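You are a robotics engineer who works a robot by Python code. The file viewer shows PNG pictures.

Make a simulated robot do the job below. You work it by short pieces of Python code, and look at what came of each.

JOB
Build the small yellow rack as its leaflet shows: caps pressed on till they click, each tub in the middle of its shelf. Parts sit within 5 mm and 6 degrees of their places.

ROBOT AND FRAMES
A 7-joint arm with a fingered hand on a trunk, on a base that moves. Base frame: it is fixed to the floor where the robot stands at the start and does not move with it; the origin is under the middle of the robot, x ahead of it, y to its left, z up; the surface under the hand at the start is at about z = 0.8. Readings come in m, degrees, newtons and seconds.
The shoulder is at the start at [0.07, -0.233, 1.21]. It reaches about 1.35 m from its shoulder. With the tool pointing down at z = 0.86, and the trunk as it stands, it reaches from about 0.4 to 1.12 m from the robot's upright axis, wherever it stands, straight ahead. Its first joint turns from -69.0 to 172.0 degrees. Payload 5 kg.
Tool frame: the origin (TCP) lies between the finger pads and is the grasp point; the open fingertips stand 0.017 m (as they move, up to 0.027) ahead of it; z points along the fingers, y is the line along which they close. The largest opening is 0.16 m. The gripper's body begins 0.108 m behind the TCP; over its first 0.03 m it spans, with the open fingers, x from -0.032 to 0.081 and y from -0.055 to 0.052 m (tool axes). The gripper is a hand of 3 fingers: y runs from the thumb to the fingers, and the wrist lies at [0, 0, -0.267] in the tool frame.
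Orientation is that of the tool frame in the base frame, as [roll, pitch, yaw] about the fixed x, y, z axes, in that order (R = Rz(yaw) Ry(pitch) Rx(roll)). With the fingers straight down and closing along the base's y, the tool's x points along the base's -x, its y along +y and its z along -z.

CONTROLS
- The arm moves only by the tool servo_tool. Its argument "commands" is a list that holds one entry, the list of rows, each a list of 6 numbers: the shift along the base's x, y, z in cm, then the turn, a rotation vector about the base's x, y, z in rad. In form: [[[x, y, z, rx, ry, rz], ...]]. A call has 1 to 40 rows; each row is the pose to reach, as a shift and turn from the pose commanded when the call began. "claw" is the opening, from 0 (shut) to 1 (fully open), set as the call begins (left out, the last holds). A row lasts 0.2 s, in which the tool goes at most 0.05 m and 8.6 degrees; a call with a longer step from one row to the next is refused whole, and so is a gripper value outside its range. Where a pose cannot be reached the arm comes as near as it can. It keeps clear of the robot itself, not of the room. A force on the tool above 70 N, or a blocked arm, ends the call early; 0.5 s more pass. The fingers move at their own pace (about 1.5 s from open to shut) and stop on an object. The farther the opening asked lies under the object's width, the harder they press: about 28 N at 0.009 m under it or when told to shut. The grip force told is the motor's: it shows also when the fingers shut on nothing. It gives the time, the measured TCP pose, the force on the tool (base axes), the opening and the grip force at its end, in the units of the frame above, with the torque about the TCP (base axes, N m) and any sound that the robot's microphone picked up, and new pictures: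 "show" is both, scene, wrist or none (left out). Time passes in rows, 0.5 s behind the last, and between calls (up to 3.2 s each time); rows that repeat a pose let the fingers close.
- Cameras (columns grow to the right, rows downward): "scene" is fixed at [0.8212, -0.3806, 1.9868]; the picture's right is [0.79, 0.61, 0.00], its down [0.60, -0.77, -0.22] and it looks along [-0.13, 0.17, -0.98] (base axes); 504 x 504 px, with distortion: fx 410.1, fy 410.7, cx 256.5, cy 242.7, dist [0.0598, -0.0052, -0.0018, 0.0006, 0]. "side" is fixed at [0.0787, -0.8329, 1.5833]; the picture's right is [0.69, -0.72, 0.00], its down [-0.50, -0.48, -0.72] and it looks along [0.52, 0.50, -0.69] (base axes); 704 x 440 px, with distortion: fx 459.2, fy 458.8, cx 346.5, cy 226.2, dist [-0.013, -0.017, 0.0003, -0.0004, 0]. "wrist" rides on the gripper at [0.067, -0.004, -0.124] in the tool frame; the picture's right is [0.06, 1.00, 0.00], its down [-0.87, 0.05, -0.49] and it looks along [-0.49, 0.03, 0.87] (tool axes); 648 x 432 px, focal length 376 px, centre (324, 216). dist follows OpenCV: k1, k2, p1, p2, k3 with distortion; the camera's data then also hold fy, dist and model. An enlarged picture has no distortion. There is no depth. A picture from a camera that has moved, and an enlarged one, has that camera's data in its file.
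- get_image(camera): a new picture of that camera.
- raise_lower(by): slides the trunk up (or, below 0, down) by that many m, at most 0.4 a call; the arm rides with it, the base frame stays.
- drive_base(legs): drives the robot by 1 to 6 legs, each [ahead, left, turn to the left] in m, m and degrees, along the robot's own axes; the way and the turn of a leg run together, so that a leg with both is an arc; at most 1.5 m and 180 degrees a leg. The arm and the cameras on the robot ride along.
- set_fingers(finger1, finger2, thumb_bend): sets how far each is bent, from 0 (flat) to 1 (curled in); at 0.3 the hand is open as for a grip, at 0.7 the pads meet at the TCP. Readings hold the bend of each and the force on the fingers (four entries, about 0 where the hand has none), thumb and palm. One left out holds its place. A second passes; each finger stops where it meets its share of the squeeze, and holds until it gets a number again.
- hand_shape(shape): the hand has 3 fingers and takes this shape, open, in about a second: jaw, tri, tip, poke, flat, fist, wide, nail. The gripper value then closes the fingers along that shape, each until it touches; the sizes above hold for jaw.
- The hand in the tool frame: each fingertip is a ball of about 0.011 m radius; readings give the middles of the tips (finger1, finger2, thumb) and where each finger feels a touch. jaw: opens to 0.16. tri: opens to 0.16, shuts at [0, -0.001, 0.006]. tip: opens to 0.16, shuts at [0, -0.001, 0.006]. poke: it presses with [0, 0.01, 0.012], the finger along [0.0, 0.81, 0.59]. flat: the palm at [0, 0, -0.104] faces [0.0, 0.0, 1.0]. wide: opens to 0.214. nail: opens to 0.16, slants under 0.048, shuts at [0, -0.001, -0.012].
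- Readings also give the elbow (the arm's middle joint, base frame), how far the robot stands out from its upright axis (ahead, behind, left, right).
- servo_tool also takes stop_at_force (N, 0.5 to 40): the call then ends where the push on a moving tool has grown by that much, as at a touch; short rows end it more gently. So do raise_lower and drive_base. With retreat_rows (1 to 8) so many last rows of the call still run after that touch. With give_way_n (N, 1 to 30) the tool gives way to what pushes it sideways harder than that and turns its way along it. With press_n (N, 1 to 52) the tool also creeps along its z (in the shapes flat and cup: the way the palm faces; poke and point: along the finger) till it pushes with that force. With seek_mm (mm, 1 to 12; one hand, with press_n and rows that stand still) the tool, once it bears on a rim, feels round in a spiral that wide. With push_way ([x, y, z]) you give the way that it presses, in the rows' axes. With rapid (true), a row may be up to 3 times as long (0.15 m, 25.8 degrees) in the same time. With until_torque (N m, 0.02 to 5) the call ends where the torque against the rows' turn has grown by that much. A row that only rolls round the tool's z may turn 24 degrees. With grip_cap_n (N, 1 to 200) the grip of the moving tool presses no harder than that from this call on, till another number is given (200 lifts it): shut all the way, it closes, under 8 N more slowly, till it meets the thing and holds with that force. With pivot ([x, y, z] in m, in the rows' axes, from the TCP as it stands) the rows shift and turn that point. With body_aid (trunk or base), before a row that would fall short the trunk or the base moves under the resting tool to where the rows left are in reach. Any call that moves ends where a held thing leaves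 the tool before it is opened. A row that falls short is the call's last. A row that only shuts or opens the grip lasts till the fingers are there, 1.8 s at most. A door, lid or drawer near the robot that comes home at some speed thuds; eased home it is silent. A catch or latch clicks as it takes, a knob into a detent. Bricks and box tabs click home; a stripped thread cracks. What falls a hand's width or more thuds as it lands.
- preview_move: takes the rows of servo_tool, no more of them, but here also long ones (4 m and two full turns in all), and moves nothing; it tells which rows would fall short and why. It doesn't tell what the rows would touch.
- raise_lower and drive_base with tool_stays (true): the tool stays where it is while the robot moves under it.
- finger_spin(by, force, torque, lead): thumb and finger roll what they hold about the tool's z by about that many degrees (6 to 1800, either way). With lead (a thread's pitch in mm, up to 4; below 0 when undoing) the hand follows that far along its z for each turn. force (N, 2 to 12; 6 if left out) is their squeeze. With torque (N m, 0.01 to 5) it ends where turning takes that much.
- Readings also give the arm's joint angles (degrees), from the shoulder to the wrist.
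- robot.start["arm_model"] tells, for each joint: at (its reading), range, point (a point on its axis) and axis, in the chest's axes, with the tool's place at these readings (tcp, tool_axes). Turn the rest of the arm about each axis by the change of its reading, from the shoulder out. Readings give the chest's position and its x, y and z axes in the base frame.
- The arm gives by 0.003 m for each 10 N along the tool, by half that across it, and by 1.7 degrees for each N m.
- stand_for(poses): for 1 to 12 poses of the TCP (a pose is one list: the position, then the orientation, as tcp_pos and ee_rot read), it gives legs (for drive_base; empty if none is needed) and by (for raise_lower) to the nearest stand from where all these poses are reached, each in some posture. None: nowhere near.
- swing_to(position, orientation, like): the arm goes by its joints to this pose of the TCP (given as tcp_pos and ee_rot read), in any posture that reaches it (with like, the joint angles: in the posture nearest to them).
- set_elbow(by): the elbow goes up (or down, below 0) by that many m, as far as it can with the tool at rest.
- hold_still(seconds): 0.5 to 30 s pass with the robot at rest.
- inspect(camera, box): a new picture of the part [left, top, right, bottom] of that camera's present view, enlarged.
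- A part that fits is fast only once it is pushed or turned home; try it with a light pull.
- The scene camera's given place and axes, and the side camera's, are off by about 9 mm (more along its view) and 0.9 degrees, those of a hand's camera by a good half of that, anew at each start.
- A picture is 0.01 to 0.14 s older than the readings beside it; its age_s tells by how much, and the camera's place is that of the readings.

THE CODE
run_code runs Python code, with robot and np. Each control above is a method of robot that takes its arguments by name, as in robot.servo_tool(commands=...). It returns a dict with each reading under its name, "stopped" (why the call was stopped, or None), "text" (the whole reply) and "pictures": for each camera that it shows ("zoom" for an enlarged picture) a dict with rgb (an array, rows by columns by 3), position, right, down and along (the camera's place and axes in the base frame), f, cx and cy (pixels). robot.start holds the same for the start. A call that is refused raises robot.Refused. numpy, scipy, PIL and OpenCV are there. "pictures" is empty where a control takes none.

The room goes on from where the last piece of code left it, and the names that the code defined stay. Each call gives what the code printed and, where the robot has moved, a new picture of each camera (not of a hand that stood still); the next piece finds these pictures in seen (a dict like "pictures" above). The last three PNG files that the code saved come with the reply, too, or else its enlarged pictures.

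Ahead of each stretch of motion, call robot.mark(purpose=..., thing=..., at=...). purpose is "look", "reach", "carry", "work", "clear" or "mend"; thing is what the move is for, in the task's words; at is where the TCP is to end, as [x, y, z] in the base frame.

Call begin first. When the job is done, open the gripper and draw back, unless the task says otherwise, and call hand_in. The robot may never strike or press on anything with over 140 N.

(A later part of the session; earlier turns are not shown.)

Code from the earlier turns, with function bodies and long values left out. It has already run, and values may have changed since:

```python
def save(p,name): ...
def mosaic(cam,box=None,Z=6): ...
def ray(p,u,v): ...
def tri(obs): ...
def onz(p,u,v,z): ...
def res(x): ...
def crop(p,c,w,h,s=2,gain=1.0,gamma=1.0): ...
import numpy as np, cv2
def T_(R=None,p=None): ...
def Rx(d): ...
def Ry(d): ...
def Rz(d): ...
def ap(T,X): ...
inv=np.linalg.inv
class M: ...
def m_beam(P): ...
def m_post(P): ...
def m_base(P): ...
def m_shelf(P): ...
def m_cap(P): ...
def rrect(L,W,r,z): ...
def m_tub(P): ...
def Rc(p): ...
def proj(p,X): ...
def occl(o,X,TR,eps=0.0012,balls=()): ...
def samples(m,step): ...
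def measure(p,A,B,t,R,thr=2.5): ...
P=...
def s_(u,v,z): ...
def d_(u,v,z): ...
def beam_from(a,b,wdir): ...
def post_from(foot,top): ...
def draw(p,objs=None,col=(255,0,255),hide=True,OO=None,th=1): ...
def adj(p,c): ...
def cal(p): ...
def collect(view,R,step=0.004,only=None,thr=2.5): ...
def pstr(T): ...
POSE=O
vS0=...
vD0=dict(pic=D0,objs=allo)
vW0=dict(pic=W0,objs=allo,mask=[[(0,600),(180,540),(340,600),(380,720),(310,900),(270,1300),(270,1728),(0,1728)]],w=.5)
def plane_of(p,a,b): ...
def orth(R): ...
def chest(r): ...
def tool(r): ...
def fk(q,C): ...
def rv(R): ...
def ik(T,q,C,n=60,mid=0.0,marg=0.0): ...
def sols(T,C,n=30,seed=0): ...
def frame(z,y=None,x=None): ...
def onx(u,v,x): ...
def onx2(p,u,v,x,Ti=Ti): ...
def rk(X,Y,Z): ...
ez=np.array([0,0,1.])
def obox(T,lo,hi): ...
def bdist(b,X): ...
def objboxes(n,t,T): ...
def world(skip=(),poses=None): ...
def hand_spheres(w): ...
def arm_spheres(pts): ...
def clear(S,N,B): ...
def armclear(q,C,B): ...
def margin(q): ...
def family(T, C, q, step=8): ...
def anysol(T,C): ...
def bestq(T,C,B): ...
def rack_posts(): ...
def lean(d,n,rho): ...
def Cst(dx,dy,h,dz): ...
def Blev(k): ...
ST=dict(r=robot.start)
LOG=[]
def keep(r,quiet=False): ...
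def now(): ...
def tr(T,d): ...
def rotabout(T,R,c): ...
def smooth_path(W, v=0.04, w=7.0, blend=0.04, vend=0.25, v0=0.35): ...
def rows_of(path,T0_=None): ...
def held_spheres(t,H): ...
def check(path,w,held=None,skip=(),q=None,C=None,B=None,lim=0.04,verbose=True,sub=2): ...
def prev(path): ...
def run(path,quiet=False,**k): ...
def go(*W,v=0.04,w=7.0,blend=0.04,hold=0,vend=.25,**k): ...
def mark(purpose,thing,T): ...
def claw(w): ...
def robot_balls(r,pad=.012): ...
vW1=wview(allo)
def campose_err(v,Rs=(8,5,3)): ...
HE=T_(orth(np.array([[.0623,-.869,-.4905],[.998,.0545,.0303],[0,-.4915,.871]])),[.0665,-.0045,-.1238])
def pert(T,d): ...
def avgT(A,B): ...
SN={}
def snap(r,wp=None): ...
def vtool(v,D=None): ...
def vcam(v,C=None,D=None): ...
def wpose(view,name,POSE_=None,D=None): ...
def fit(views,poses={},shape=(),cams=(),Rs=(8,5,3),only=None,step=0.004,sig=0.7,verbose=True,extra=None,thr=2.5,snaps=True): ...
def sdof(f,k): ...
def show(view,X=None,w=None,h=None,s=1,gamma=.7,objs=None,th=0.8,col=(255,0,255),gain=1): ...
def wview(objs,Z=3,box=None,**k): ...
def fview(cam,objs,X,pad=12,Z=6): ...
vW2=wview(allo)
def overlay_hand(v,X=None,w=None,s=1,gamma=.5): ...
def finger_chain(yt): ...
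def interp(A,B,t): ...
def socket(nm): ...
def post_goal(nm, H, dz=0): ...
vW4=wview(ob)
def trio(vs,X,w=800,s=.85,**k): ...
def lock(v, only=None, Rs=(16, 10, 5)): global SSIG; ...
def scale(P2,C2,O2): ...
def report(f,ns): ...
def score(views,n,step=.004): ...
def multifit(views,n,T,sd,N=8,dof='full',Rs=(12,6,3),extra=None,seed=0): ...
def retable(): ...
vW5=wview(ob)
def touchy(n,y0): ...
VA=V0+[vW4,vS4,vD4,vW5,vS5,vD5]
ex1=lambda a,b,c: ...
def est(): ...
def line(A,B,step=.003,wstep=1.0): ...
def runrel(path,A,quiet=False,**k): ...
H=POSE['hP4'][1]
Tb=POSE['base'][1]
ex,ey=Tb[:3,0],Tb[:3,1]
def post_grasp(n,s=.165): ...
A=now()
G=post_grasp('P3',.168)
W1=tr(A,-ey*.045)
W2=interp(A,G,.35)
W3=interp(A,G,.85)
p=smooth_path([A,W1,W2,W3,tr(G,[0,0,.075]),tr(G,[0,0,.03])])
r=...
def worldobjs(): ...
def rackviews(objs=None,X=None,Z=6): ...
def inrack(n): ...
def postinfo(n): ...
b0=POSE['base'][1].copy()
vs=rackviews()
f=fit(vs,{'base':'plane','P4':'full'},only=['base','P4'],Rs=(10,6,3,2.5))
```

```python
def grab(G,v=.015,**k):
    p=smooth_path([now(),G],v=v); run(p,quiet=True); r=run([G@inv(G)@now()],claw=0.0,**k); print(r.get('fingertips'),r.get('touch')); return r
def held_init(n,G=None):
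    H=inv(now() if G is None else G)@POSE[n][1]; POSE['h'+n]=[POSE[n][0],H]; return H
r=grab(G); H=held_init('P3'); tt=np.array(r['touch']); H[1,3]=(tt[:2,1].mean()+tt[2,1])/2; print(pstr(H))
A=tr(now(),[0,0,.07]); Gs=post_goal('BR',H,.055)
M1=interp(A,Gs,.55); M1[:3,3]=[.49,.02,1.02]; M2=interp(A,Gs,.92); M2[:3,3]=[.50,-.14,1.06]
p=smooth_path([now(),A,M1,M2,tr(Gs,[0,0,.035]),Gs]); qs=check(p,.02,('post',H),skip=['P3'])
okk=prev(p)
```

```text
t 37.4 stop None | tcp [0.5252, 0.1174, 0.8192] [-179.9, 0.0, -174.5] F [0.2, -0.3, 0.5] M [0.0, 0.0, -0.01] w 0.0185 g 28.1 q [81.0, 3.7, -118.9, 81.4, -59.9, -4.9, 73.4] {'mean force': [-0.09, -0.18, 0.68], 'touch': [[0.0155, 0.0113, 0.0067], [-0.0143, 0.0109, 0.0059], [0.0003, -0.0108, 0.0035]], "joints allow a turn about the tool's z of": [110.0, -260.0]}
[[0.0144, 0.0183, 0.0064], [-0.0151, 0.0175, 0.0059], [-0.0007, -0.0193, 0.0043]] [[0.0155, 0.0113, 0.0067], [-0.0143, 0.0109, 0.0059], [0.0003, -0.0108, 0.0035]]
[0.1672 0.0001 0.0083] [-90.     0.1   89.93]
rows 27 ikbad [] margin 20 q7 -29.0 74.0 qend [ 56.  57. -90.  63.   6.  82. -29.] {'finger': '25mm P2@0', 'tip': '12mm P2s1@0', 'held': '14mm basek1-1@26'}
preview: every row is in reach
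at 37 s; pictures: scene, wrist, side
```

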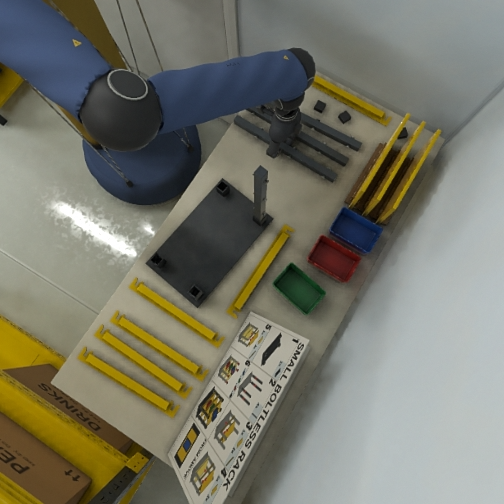

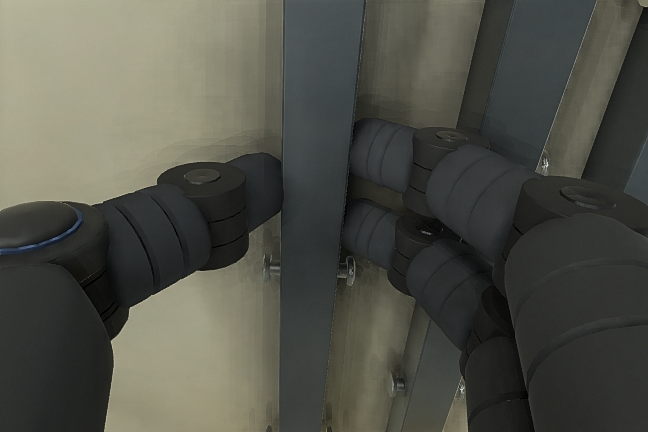

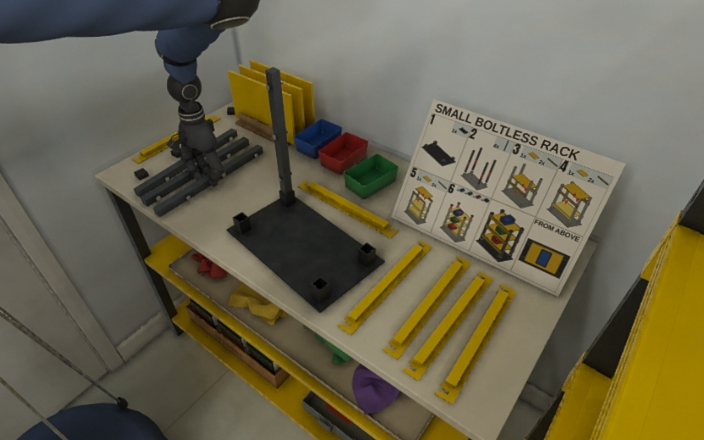

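```python
mark('carry','post',post_goal('BR',H)); r=run(p+[p[-1]]*3); print(r['elbow'])
def held_views(n,X,wbox=None,Zw=3):
    ob=[k for k in worldobjs() if k!=n]+['h'+n]
    return [wview(ob,Z=Zw,box=wbox),fview('scene',ob,X,pad=6),fview('side',ob,X,pad=6)]
def snapfit(vs,n,extra=None):
    return fit(vs,{n:'full'},Rs=(4,3,2.5),extra=extra)
def measure_post(n,sk):
    H=POSE['h'+n][1]; pe=ap(now()@H,[[0,0,-.06],[0,0,.36]]); vs=held_views(n,pe,wbox=[216,0,432,432])
    tt=np.array(ST['r']['touch']); ex_=touchy('h'+n,(tt[:2,1].mean()+tt[2,1])/2)
    multifit(vs,'h'+n,H,[.0015,.0005,.0015,.01,.015,.004],N=6,extra=ex_)
    print('post in socket frame',pstr(inv(socket(sk))@est()@POSE['h'+n][1]))
    save(np.hstack([show(vs[1],pe.mean(0),700,700,1),show(vs[2],pe.mean(0),1200,1200,700/1200),cv2.resize(show(vs[0],s=.54),(350,700))]),'l1.png'); return vs
vs=measure_post('P3','BR')
```

```text
t 44.1 stop None | tcp [0.6106, -0.3967, 1.0314] [173.7, 89.7, -98.2] F [-0.8, 0.2, -1.8] M [-0.01, 0.03, 0.04] w 0.0181 g 27.9 q [57.6, 56.2, -97.2, 62.8, 29.8, 80.5, -9.0] {'mean force': [0.15, 0.16, -2.18], 'touch': [[0.0148, 0.0105, 0.0051], [-0.0149, 0.0096, 0.0064], [-0.0006, -0.0119, 0.0041]], "joints allow a turn about the tool's z of": [280.0, -220.0]}
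[0.1734, -0.6767, 1.3203]
fit  wr:50/0.91 sc:97/0.45 si:100/0.49
hP3 scores [118, 118, 118, 118, 117, 117] [ 0.1685 -0.0008  0.0076] [-89.53  -2.78  90.08] [0.15 0.12 0.12 0.4  0.06 0.06]
post in socket frame [ 0.0041 -0.0041  0.0537] [  0.73  -0.09 176.91]
at 44 s; pictures: scene, wrist, side, l1.png
```

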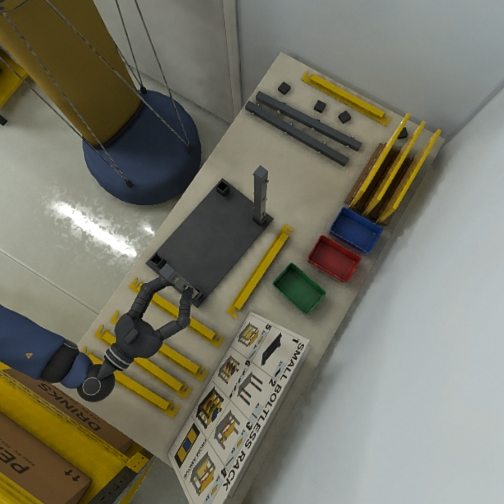

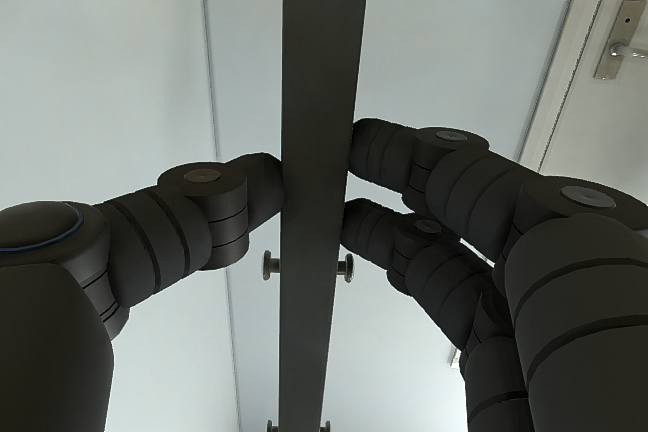

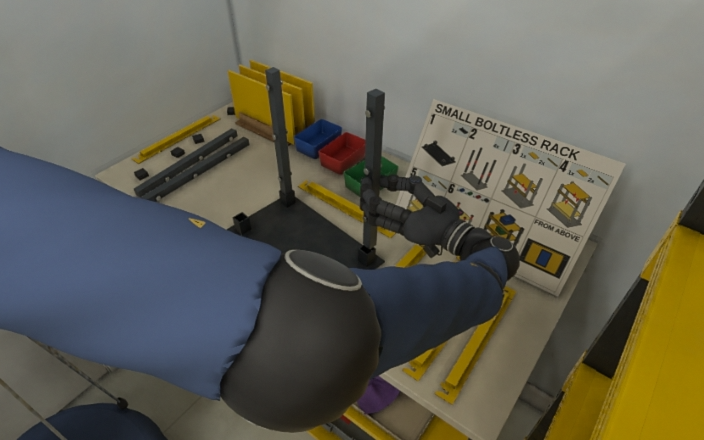

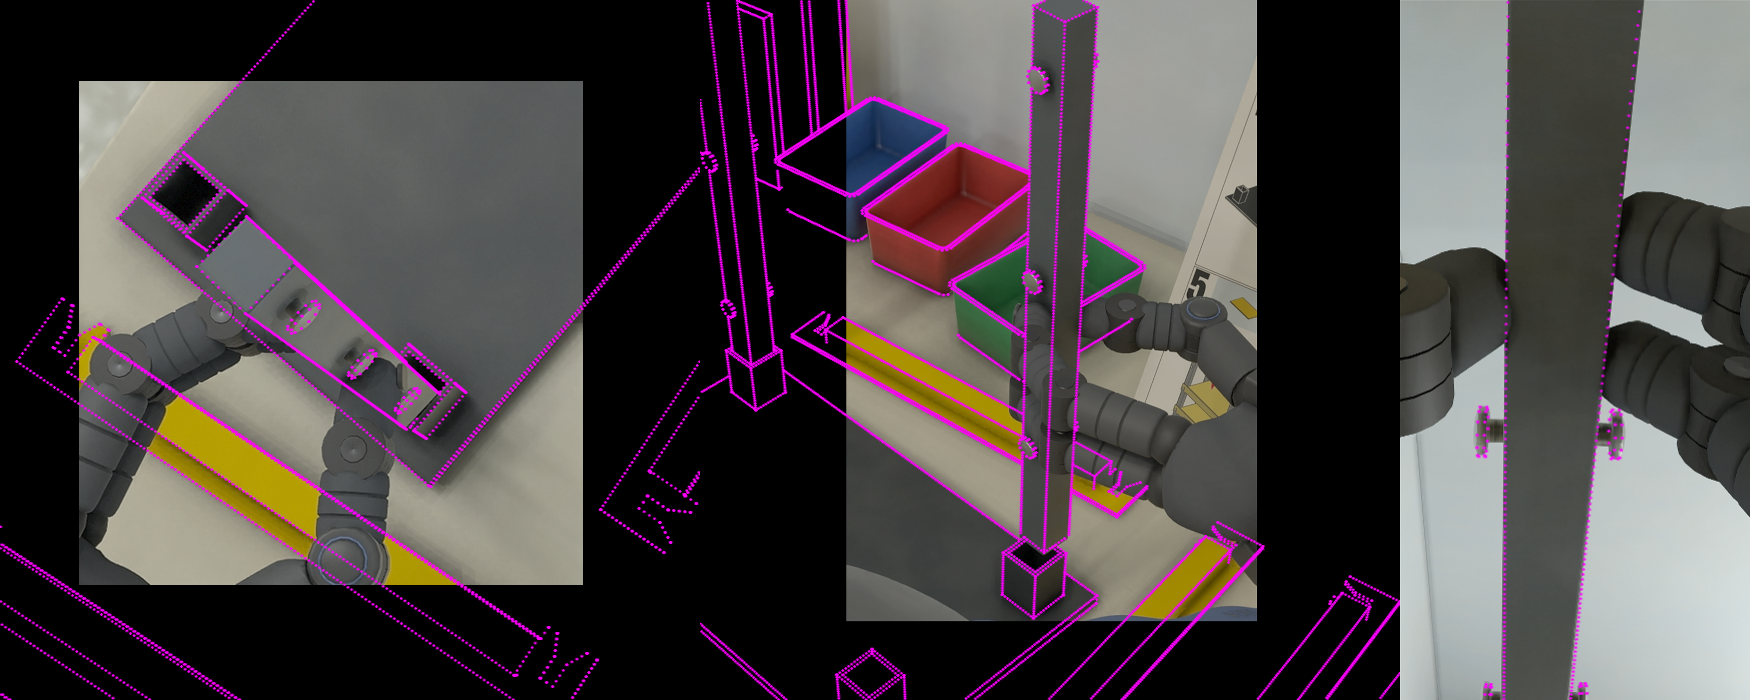

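```python
def insert_post(n,sk):
    H=POSE['h'+n][1]; A=est()
    G1=post_goal(sk,H,.047); G2=post_goal(sk,H,.034); G3=post_goal(sk,H,.004); G4=post_goal(sk,H,-.004)
    p=line(A,G1,.0035)+line(G1,G2,.0022)+line(G2,G3,.005)+line(G3,G4,.0015)
    r=runrel(p,A,stop_at_force=9); T=inv(socket(sk))@now()@H; print('post in socket frame',pstr(T)); return T
T=insert_post('P3','BR')
```

```text
t 46.8 stop stopped in row 11: the force on the tool changed by as much as was asked; the commanded pose now lies on the row's line, as far along as the tool got | tcp [0.6054, -0.3928, 1.0165] [10.2, 89.4, 101.6] F [-0.1, -0.5, 2.5] M [0.01, 0.0, 0.01] w 0.018 g 27.9 q [55.5, 53.9, -94.8, 59.2, 29.5, 85.4, -9.1] {'touch': [[0.0147, 0.0105, 0.0045], [-0.0145, 0.0098, 0.0058], [-0.0004, -0.0123, 0.0036]], "joints allow a turn about the tool's z of": [290.0, -220.0], 'stopped in row 11': "the force on the tool changed by as much as was asked; the commanded pose now lies on the row's line, as far along as the tool got"}
post in socket frame [-0.0027  0.0027  0.0401] [  -0.11   -0.22 -179.79]
at 47 s; pictures: scene, wrist, side
```

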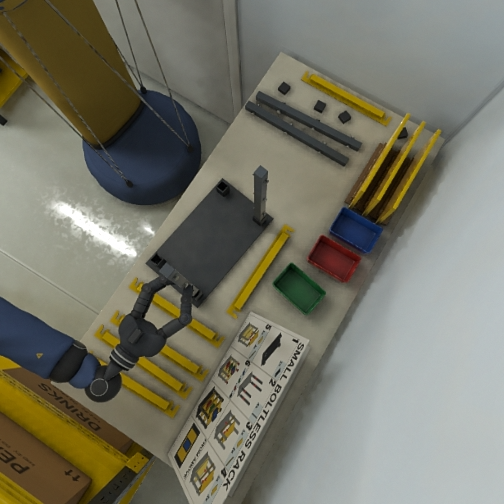

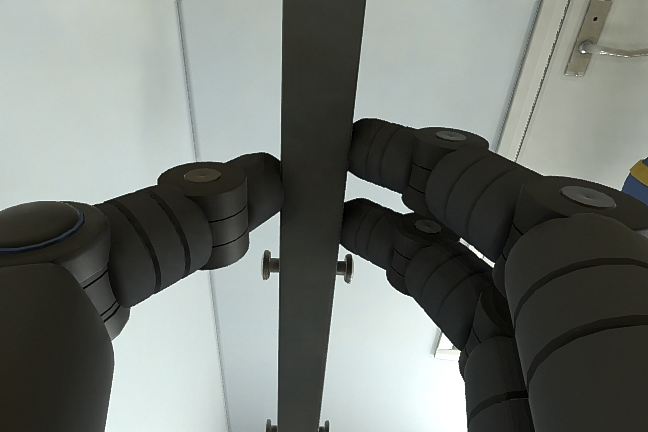

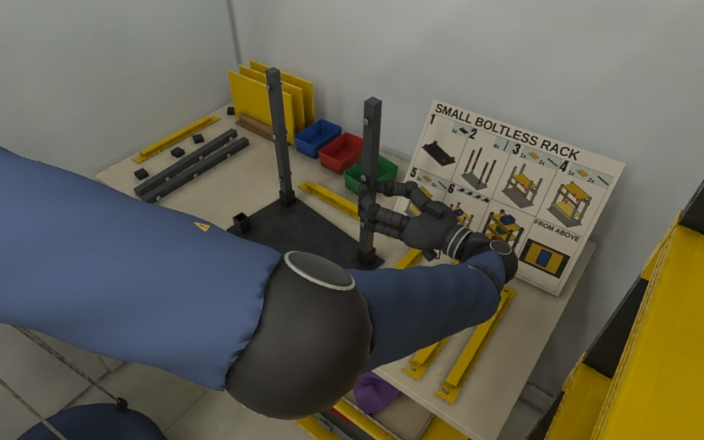

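```python
mark('mend','post',post_goal('BR',H))
H=POSE['hP3'][1]; A=now(); U=tr(A,[0,0,.003]); G1=post_goal('BR',H,.0425)
p=line(A,U,.003)+line(U,G1,.002); r=runrel(p,A); print('post in socket frame',pstr(inv(socket('BR'))@now()@H))
```

```text
t 47.6 stop None | tcp [0.608, -0.3965, 1.0188] [-47.2, 89.2, 44.1] F [0.2, -0.5, -1.4] M [-0.01, 0.03, 0.0] w 0.018 g 27.4 q [55.7, 53.9, -94.7, 58.8, 29.7, 85.7, -9.3] {'touch': [[0.0148, 0.0097, 0.0041], [-0.0147, 0.0104, 0.0062], [0.0005, -0.0119, 0.0032]], "joints allow a turn about the tool's z of": [290.0, -220.0]}
post in socket frame [ 0.002  -0.0009  0.0424] [  -0.1     0.48 -179.89]
at 48 s; pictures: scene, wrist, side
```

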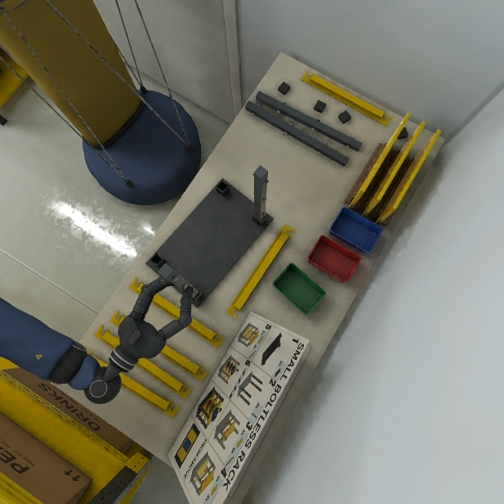

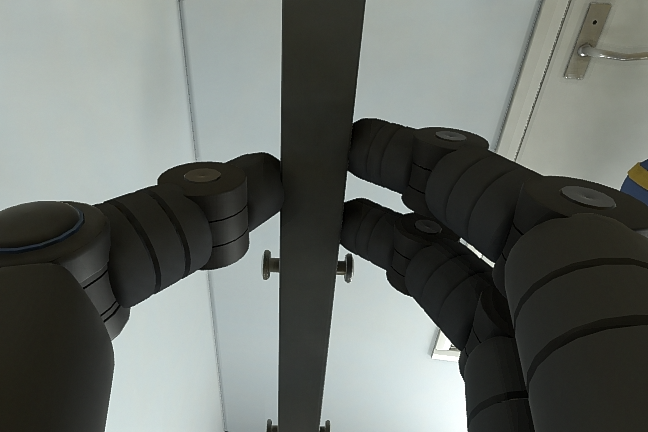

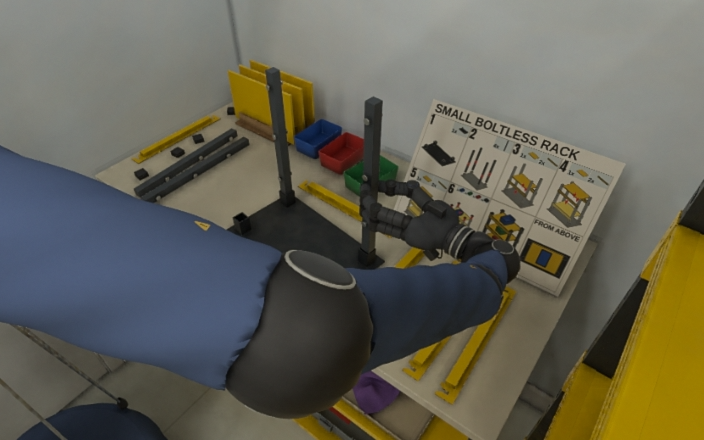

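```python
Hold=POSE['hP3'][1].copy()
vs=measure_post('P3','BR'); print(pstr(inv(Hold)@POSE['hP3'][1]))
wp=vs[0]['pic']; Tc_=T_(Rc(wp),wp['position'])@inv(HE); print('cam-derived vs tcp',(Tc_[:3,3]-now()[:3,3])*1000,np.degrees(rv(Tc_[:3,:3]@now()[:3,:3].T)))
for L in LOG[-9:]:
    F,_,_=fk(np.array(L['joint angles']),chest(L)); T=tool(L); print(L['time_s'],(T[:3,3]-F[:3,3])*1000,np.degrees(rv(T[:3,:3]@F[:3,:3].T)),L['chest position'],L['chest axes'][2],L['trunk travel left (down, up)'])
```

```text
fit  wr:51/0.66 sc:84/0.36 si:95/0.54
hP3 scores [114, 111, 111, 111, 110, 109] [0.1689 0.0007 0.0071] [-89.04  -1.55  90.44] [0.17 0.12 0.12 0.44 0.05 0.06]
post in socket frame [ 0.0011 -0.0025  0.0411] [   0.4     0.14 -178.66]
[ 0.0014  0.0006 -0.0004] [ 0.5  -0.34  1.24]
cam-derived vs tcp [ 0.96   -1.9041 -1.8398] [ 0.0179  0.0005 -0.0184]
26.1 [ 2.0127 -1.1882 -6.0343] [-0.0102  0.3613 -0.1257] [-0.1786, -0.0058, 1.5098] [0.0044, -0.0045, 1.0] [-0.899, 0.041]
27.9 [ 3.1756 -0.4668 -3.723 ] [-0.0667  0.2953 -0.1289] [-0.1791, -0.0069, 1.5059] [0.0045, -0.0045, 1.0] [-0.898, 0.042]
29.5 [ 2.4839 -0.5464 -4.2436] [-0.1027  0.363  -0.1603] [-0.179, -0.0069, 1.506] [0.0046, -0.0045, 1.0] [-0.898, 0.042]
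34.5 [ 2.1645 -0.6956 -4.2781] [-0.0712  0.2267  0.0408] [-0.1776, -0.0019, 1.5076] [0.0051, -0.0014, 1.0] [-0.898, 0.042]
35.9 [ 0.4948 -0.2248 -4.2029] [ 0.0127  0.2138 -0.0272] [-0.1768, -0.0024, 1.5063] [0.0049, -0.0019, 1.0] [-0.898, 0.042]
37.4 [ 2.1577  0.1192 -4.2538] [0.1513 0.0865 0.1269] [-0.178, -0.0021, 1.5071] [0.0053, -0.0014, 1.0] [-0.898, 0.042]
44.1 [ 2.608  -0.8579 -3.107 ] [-0.0023  0.2402 -0.0129] [-0.1788, -0.0087, 1.5063] [0.0042, -0.0059, 1.0] [-0.898, 0.042]
46.8 [ 3.0874 -0.0517 -3.2968] [-0.0204  0.206   0.0996] [-0.1789, -0.0085, 1.5062] [0.0041, -0.0057, 1.0] [-0.897, 0.043]
47.6 [ 2.9394 -0.1059 -3.7291] [0.0714 0.1996 0.0573] [-0.1786, -0.0086, 1.5062] [0.0043, -0.0058, 1.0] [-0.897, 0.043]
at 48 s; pictures: l1.png
```

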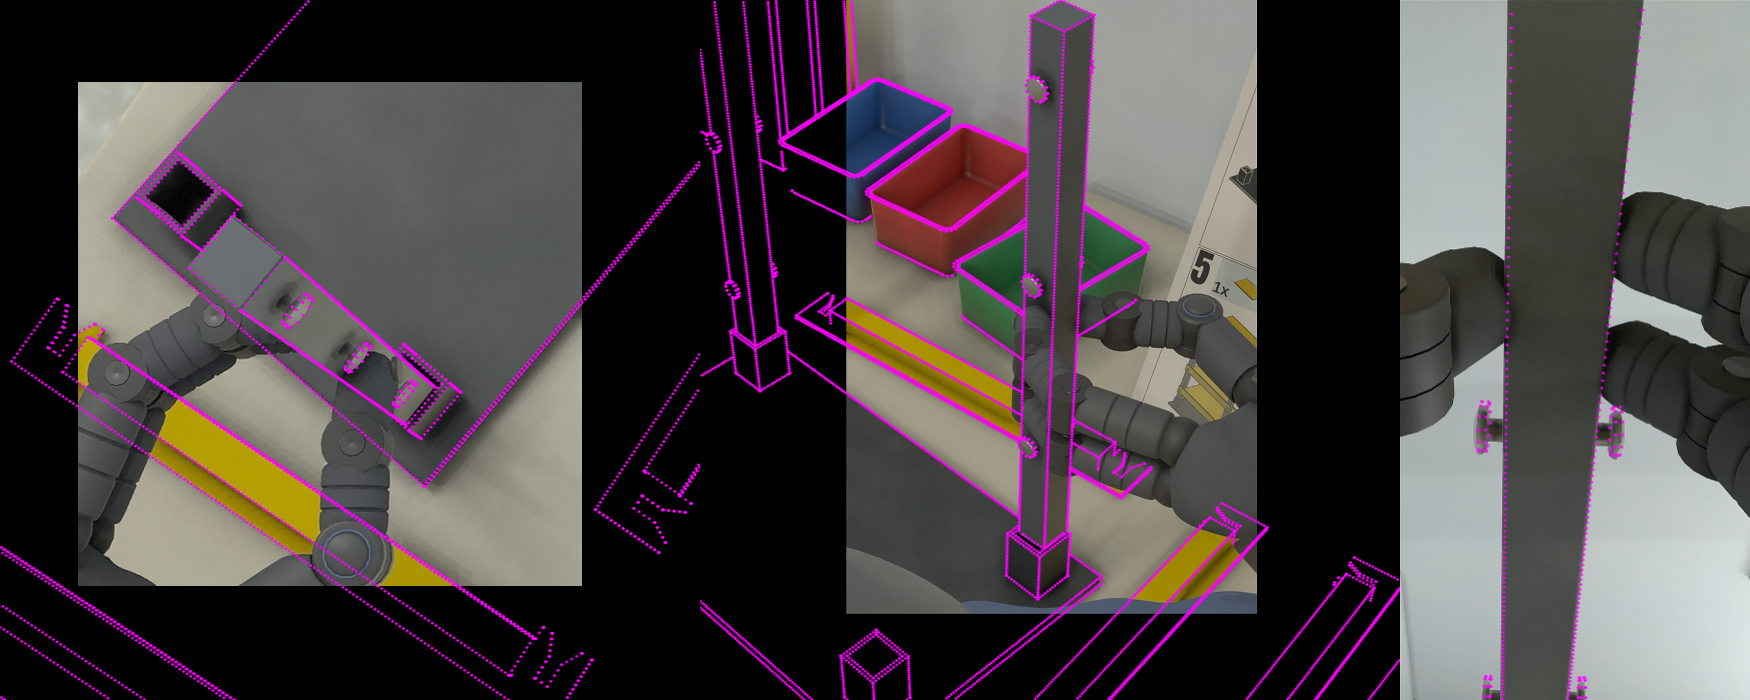

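```python
SSIG=np.r_[[.0008]*3,[np.radians(.08)]*3]
f=fit(vs,{'hP3':'full'},only=['hP3'],Rs=(4,3,2.5)); k=snap(ST['r'])
print(pstr(POSE['hP3'][1]),pstr(Hold),SN[k]['d'])
print('post in socket frame',pstr(inv(socket('BR'))@est()@POSE['hP3'][1]))
print('true-tcp',(est()[:3,3]-now()[:3,3])*1000,'true-cam',(est()[:3,3]-Tc_[:3,3])*1000)
for v in [vW0,vW1,vW2,vW4,vW5]:
    p_=v['pic']; a=(T_(Rc(p_),p_['position'])@inv(HE))[:3,3]; rr=v.get('r',robot.start); b=np.array(rr['tcp_pos']); t=vtool(v)[:3,3]; print(v['snap'],'cam',((a-t)*1000).round(1),'tcp',((b-t)*1000).round(1))
g=robot.get_image(camera='wrist'); print(g['text'],g['pictures']['wrist']['position'],seen['wrist']['position'],wp['position'])
X=ap(socket('BR'),[0,0,.04]); save(trio(vs[1:],X,200,3.5,gamma=.5),'l1.png')
```

```text
fit  wr:62/0.89 sc:88/0.33 si:92/0.38
[0.1687 0.0009 0.0065] [-89.04  -1.21  90.58] [ 0.1685 -0.0008  0.0076] [-89.53  -2.78  90.08] [-0.0007  0.0005 -0.0001 -0.0001 -0.0001  0.    ]
post in socket frame [ 0.0002 -0.0026  0.0411] [   0.41   -0.   -178.32]
true-tcp [-0.1942 -0.4812 -1.025 ] true-cam [-1.1542  1.4229  0.8148]
0.0 cam [ 0.4 -0.6  0.2] tcp [-0.1  0.7 -0. ]
9.1 cam [ 0.  -0.2 -0.3] tcp [-0.1  0.1  0.4]
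12.4 cam [ 1.  -0.6  0.2] tcp [-1.1  0.1 -0.2]
18.4 cam [ 0.5 -0.6 -0. ] tcp [-0.5  1.2  0.1]
21.7 cam [-0.  -0.3 -1.1] tcp [-0.   0.2  0.7]
taken [ 0.6169 -0.5214  0.9493] [ 0.6169 -0.5214  0.9493] [ 0.6169 -0.5214  0.9493]
at 48 s; pictures: l1.png
```

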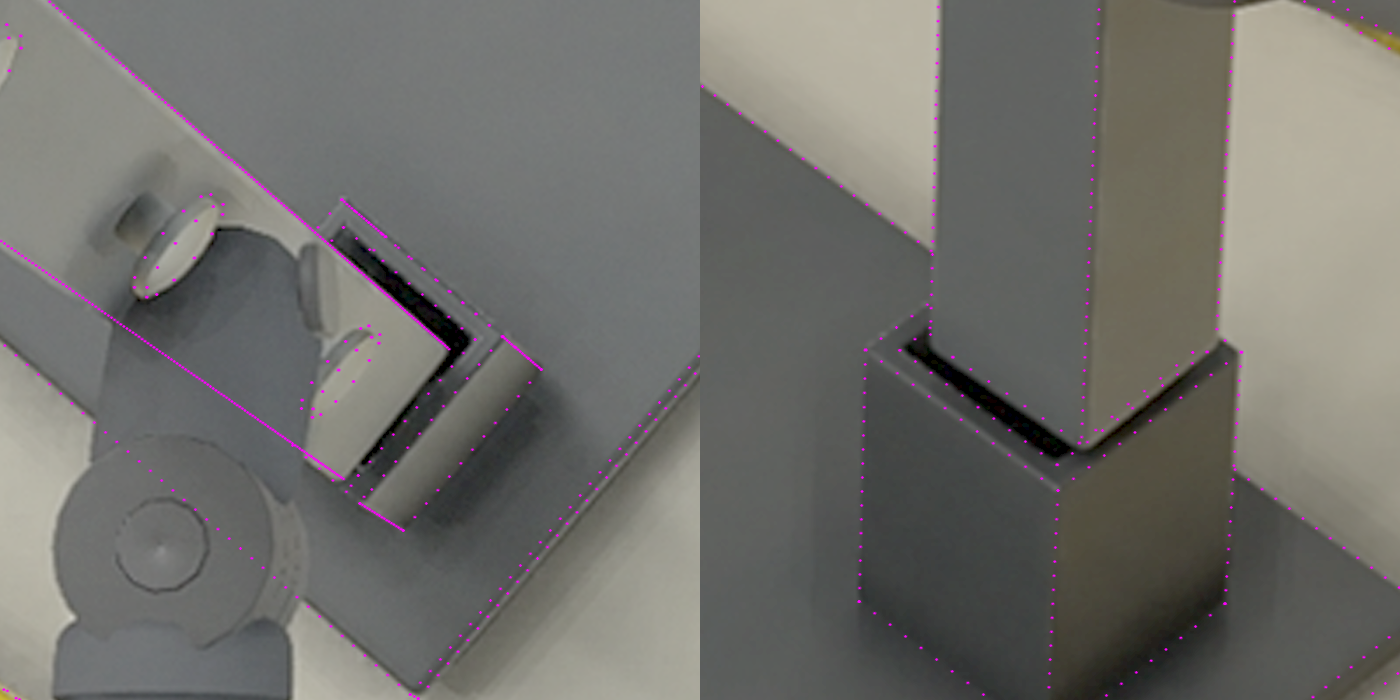

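```python
H=POSE['hP3'][1]; A=est(); off=-ey*.0005
G1=tr(post_goal('BR',H,.041),off); G2=tr(post_goal('BR',H,.034),off); G3=post_goal('BR',H,.004); G4=post_goal('BR',H,-.004)
p=line(A,G1,.0012)+line(G1,G2,.0015)+line(G2,G3,.005)+line(G3,G4,.0015)
r=runrel(p,A,stop_at_force=9); print('post in socket frame',pstr(inv(socket('BR'))@now()@H))
```

```text
t 52.4 stop stopped in row 20: the force on the tool changed by as much as was asked; the commanded pose now lies on the row's line, as far along as the tool got | tcp [0.606, -0.3947, 0.977] [-3.9, 89.0, 85.6] F [-0.1, -0.4, 1.5] M [0.0, -0.02, -0.02] w 0.018 g 28.1 q [51.3, 51.3, -91.4, 54.6, 29.5, 86.3, -10.7] {'touch': [[0.0151, 0.01, 0.0049], [-0.0151, 0.0102, 0.0062], [0.0, -0.0118, 0.0034]], "joints allow a turn about the tool's z of": [290.0, -210.0], 'stopped in row 20': "the force on the tool changed by as much as was asked; the commanded pose now lies on the row's line, as far along as the tool got"}
post in socket frame [-0.003   0.0009  0.0004] [ -0.03  -0.54 179.89]
at 52 s; pictures: scene, wrist, side
```

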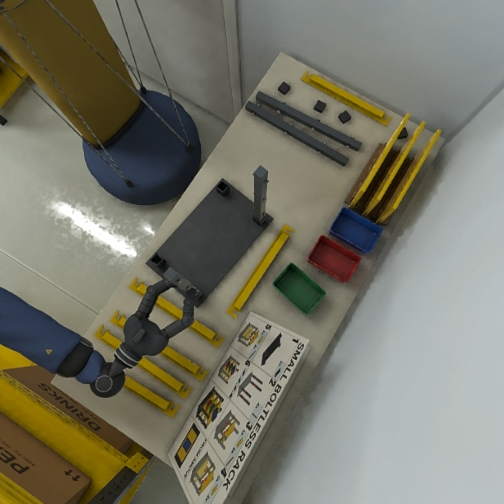

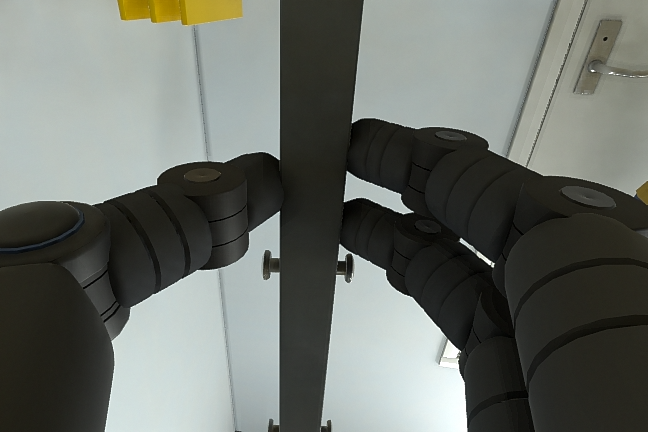

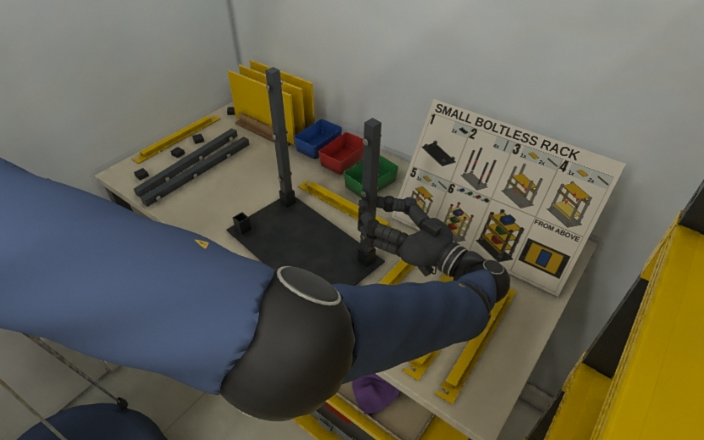

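```python
POSE['P3']=['post',socket('BR')@T_(Rz(180))]
A=now(); G=post_grasp('P2',.168)
W1=tr(A,-ey*.045); W2=T_(Rx(-25)@A[:3,:3],[.50,-.40,1.03]); W3=T_(Rx(-70)@A[:3,:3],[.48,-.15,1.03]); W4=interp(W3,G,.8); W4[:3,3]=[.51,.10,.95]
p=smooth_path([A,W1,W2,W3,W4,tr(G,[0,0,.075]),tr(G,[0,0,.03])]); qs=check(p,.038,lim=.06); okk=prev(p)
```

```text
rows 28 ikbad [] margin 2 q7 -107.0 -11.0 qend [  83.   -3. -120.   75.  -60.    1. -107.] {'wrist': '67mm P4@17', 'finger': '28mm P3@3', 'tip': '9mm P3@0', 'palm': '41mm P3s2@7', 'cam': '16mm P4s2@17', 'flange': '55mm P4s2@16'}
preview: every row is in reach
at 52 s; pictures: scene, wrist, side
```

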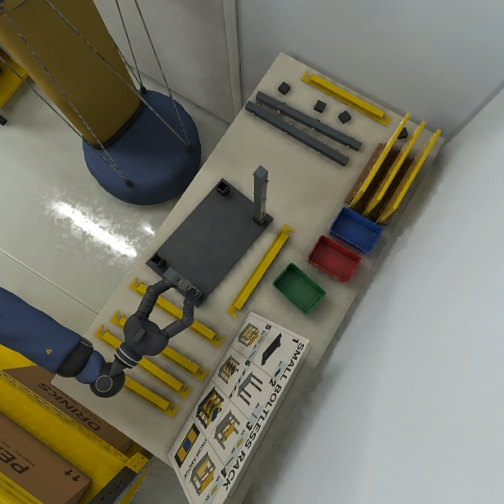

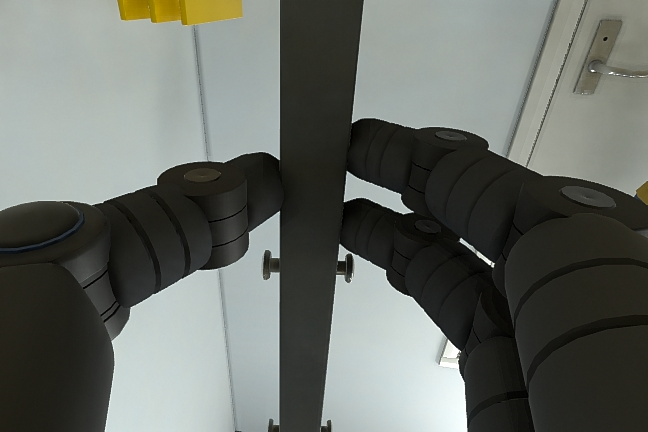

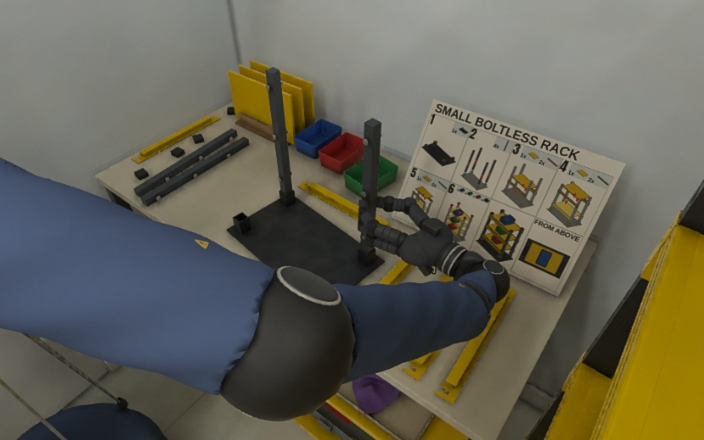

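```python
W1=tr(A,-ey*.05); W2=T_(Rx(-20)@A[:3,:3],[.49,-.42,1.02]); W3=T_(Rx(-55)@A[:3,:3],[.465,-.12,1.02]); W4=interp(W3,G,.55); W4[:3,3]=[.485,.12,.97]
p=smooth_path([A,W1,W2,W3,W4,tr(G,[0,0,.075]),tr(G,[0,0,.03])]); qs=check(p,.038,lim=.06); okk=prev(p)
if okk:
    mark('clear','post',W1); run([A],claw=claw(.036),quiet=True)
    mark('reach','post',G); r=run(p+[p[-1]]*2); print(pstr(inv(G)@now()))
```

```text
rows 29 ikbad [] margin 2 q7 -106.0 -11.0 qend [  84.   -3. -121.   75.  -59.    2. -106.] {'wrist': '61mm P4@17', 'finger': '36mm P3@0', 'tip': '9mm P3@0', 'palm': '54mm P4s2@15', 'cam': '44mm P4@17', 'flange': '61mm P4s2@16'}
preview: every row is in reach
t 61.8 stop None | tcp [0.5496, 0.1751, 0.8483] [-180.0, -0.2, 6.5] F [-0.5, -0.6, 0.3] M [0.01, 0.03, 0.0] w 0.0366 g 0.1 q [88.4, -5.4, -128.5, 77.3, -52.1, 5.8, -101.1] {'mean force': [0.39, 0.0, -0.35], "joints allow a turn about the tool's z of": [290.0, -80.0]}
[ 0.0017  0.0005 -0.0279] [ 0.    0.2  -0.19]
at 62 s; pictures: scene, wrist, side
```

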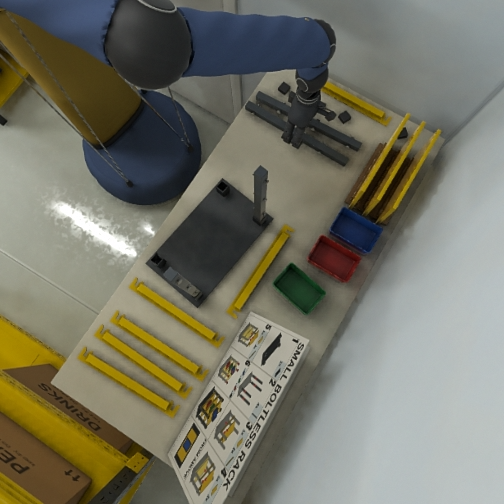

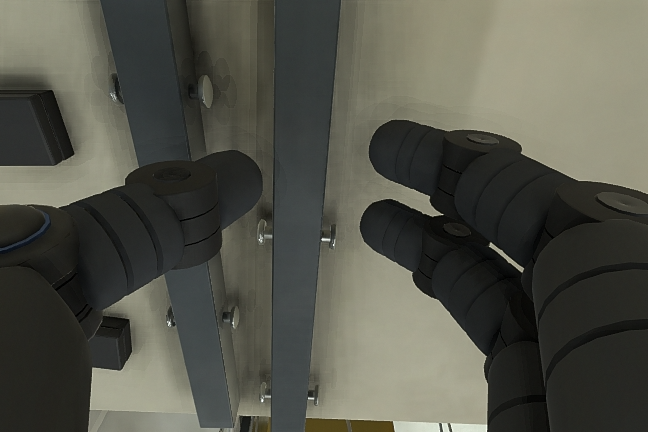

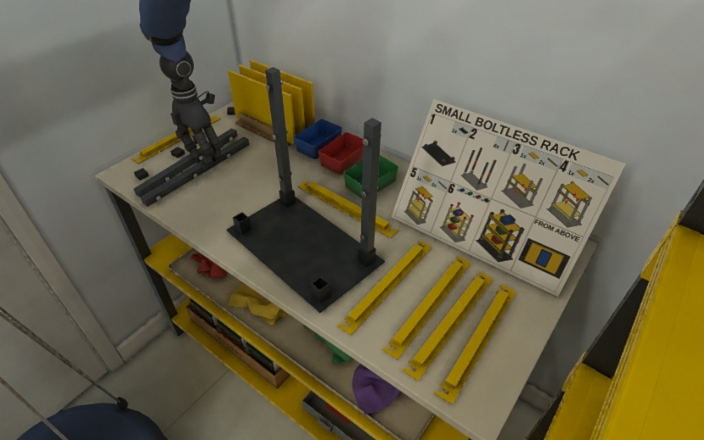

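```python
zp=P['zt']+P['pa']/2
POSE['_P4']=['post',T_(Rz(96.16)@Rx(90),[.3817,.040,zp])]; POSE['_P3']=['post',T_(Rz(95.6)@Rx(90),[.359,.0995,zp])]
def rename(views,old,new):
    for v in views: v['objs']=[new if n==old else n for n in v['objs']]
rename(VA,'P4','_P4'); rename(VA,'P3','_P3')
fit([vS0,vD0],{'_P4':'plane','_P3':'plane'},only=['_P4','_P3'],Rs=(8,5,3))
vW6=wview(worldobjs()); lock(vW6,['P1','P2','C1','C2','C3'])
print((vtool(vW6)[:3,3]-now()[:3,3])*1000, ap(inv(vtool(vW6))@POSE['P2'][1],[0,0,.168]))
save(show(vW6,w=1000),'l1.png')
```

```text
fit  sc:312/0.26 si:331/0.17
fit  wr:152/0.77
snap [-0.4347 -0.2598 -0.574 ] [-0.0204  0.1307  0.0252]
[ 0.3446 -0.2432 -0.682 ] [-0.0021 -0.0018  0.0367]
at 62 s; pictures: l1.png
```

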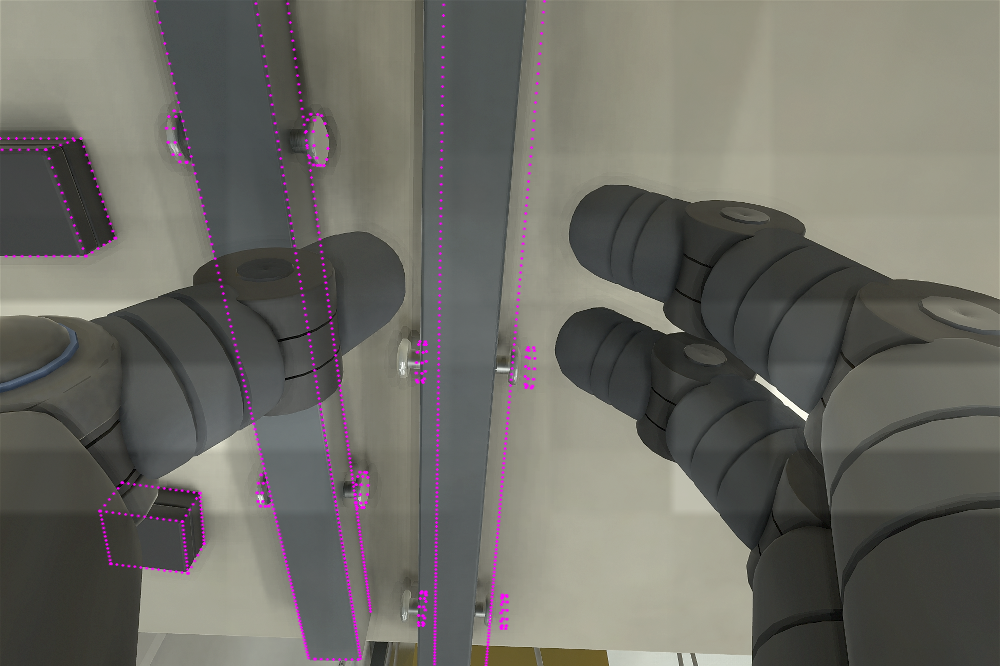

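```python
p2old=POSE['P2'][1].copy(); POSE['_P2']=['post',p2old]; rename(VA,'P2','_P2')
POSE['P2'][1]=tr(POSE['P2'][1],[0,.0045,0]); f=fit([vW6],{'P2':'plane'},Rs=(10,5,3)); print(pstr(POSE['P2'][1]))
print('gap',ap(inv(POSE['P1'][1]),ap(POSE['P2'][1],[0,0,.168])))
G=post_grasp('P2',.168)@T_(None,[0,.002,0]); A=est()
p=smooth_path([A,tr(G,[0,0,.018]),G],v=.012,blend=.01); check(p,.030)
r=runrel(p,A,claw=claw(.030))
r=run([now()],claw=0.0); print(r['fingertips'])
H=held_init('P2'); tt=np.array(r['touch']); H[1,3]=(tt[:2,1].mean()+tt[2,1])/2; print(pstr(H))
A=tr(now(),[0,0,.07]); Gs=post_goal('FL',H,.052)
M1=interp(A,Gs,.55); M1[:3,3]=[.47,.08,1.04]; M2=interp(A,Gs,.95); M2[:3,3]=[.47,-.06,1.07]
p=smooth_path([now(),A,M1,M2,tr(Gs,[0,0,.03]),Gs]); qs=check(p,.02,('post',H),skip=['P2'],lim=.06); okk=prev(p)
```

```text
fit  wr:225/0.66
[0.7156 0.1973 0.8109] [ 90.     0.   -84.45]
gap [-0.0541  0.      0.1808]
rows 5 ikbad [] margin 17 q7 -107.0 -103.0 qend [  82.   -4. -122.   72.  -58.    1. -107.] {'finger': '7mm P1@4', 'tip': '1mm P2@3'}
t 63.0 stop None | tcp [0.5473, 0.1779, 0.8221] [-179.9, -0.1, 5.7] F [0.3, 0.0, 0.1] M [-0.01, 0.03, 0.01] w 0.0298 g 0.1 q [86.2, -6.2, -129.2, 74.9, -51.4, 5.4, -101.3] {"joints allow a turn about the tool's z of": [290.0, -80.0]}
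t 64.3 stop None | tcp [0.5477, 0.1781, 0.8216] [180.0, -0.1, 5.7] F [0.2, -0.1, -0.3] M [0.03, -0.02, 0.03] w 0.0183 g 28.7 q [86.2, -6.2, -129.2, 74.9, -51.4, 5.4, -101.3] {'mean force': [-0.12, -0.08, 0.14], 'touch': [[0.0153, 0.0107, 0.0065], [-0.0148, 0.0102, 0.0061], [-0.0003, -0.0118, 0.0035]], "joints allow a turn about the tool's z of": [290.0, -80.0]}
[[0.0159, 0.0174, 0.0062], [-0.0147, 0.0173, 0.0063], [0.0003, -0.0214, 0.0043]]
[ 0.169  -0.0007  0.011 ] [-90.1    0.    90.15]
rows 23 ikbad [] margin 17 q7 -102.0 -46.0 qend [ 38.  56. -69.  98. -16.  47. -47.] {'finger': '27mm P1@0', 'tip': '18mm P1@0', 'palm': '30mm P4s2@14', 'held': '11mm basek-11@22', 'cam': '24mm P4@12', 'fore': '74mm P3@15', 'wrist': '-4mm P4@11', 'flange': '9mm P4@11'}
preview: every row is in reach
at 64 s; pictures: scene, wrist, side
```

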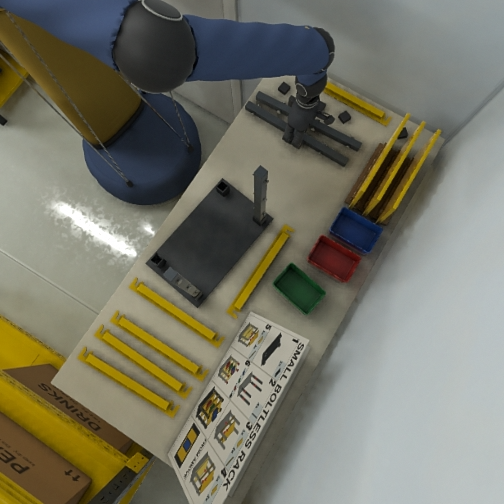

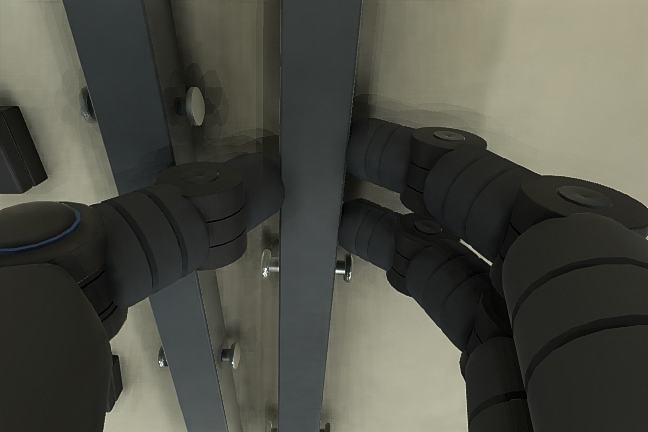

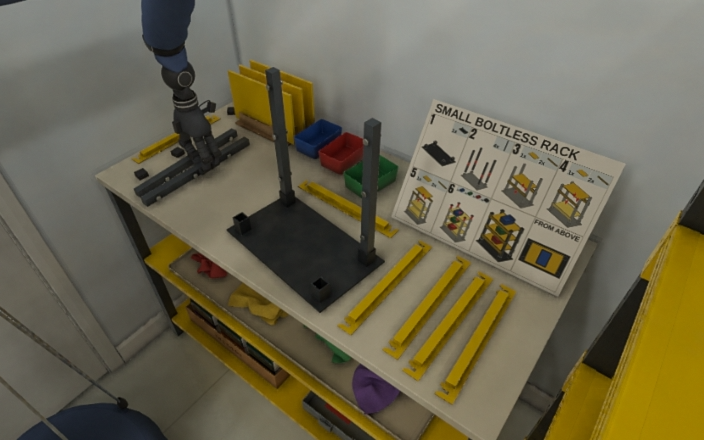

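```python
def twist(Rg,a,b): return Rx(-a)@Rg@Rz(b)
Rg=Gs[:3,:3]; b0_=np.degrees(rv((Rx(-90)@Rg).T@A[:3,:3]))[2]; print(b0_)
M1=T_(twist(Rg,62,b0_*.45),[.48,.12,1.0]); M2=T_(twist(Rg,20,b0_*.08),[.465,-.02,1.07])
p=smooth_path([now(),A,M1,M2,tr(Gs,[0,0,.03]),Gs]); qs=check(p,.02,('post',H),skip=['P2'],lim=.06); okk=prev(p)
```

```text
-95.54511496930841
rows 24 ikbad [] margin 17 q7 -102.0 -43.0 qend [ 42.  57. -77.  98.  -9.  48. -44.] {'finger': '27mm P1@0', 'tip': '18mm P1@0', 'held': '11mm basek-11@23', 'wrist': '68mm P3s1@23', 'flange': '76mm P4s2@14'}
preview: every row is in reach
at 64 s; pictures: scene, wrist, side
```

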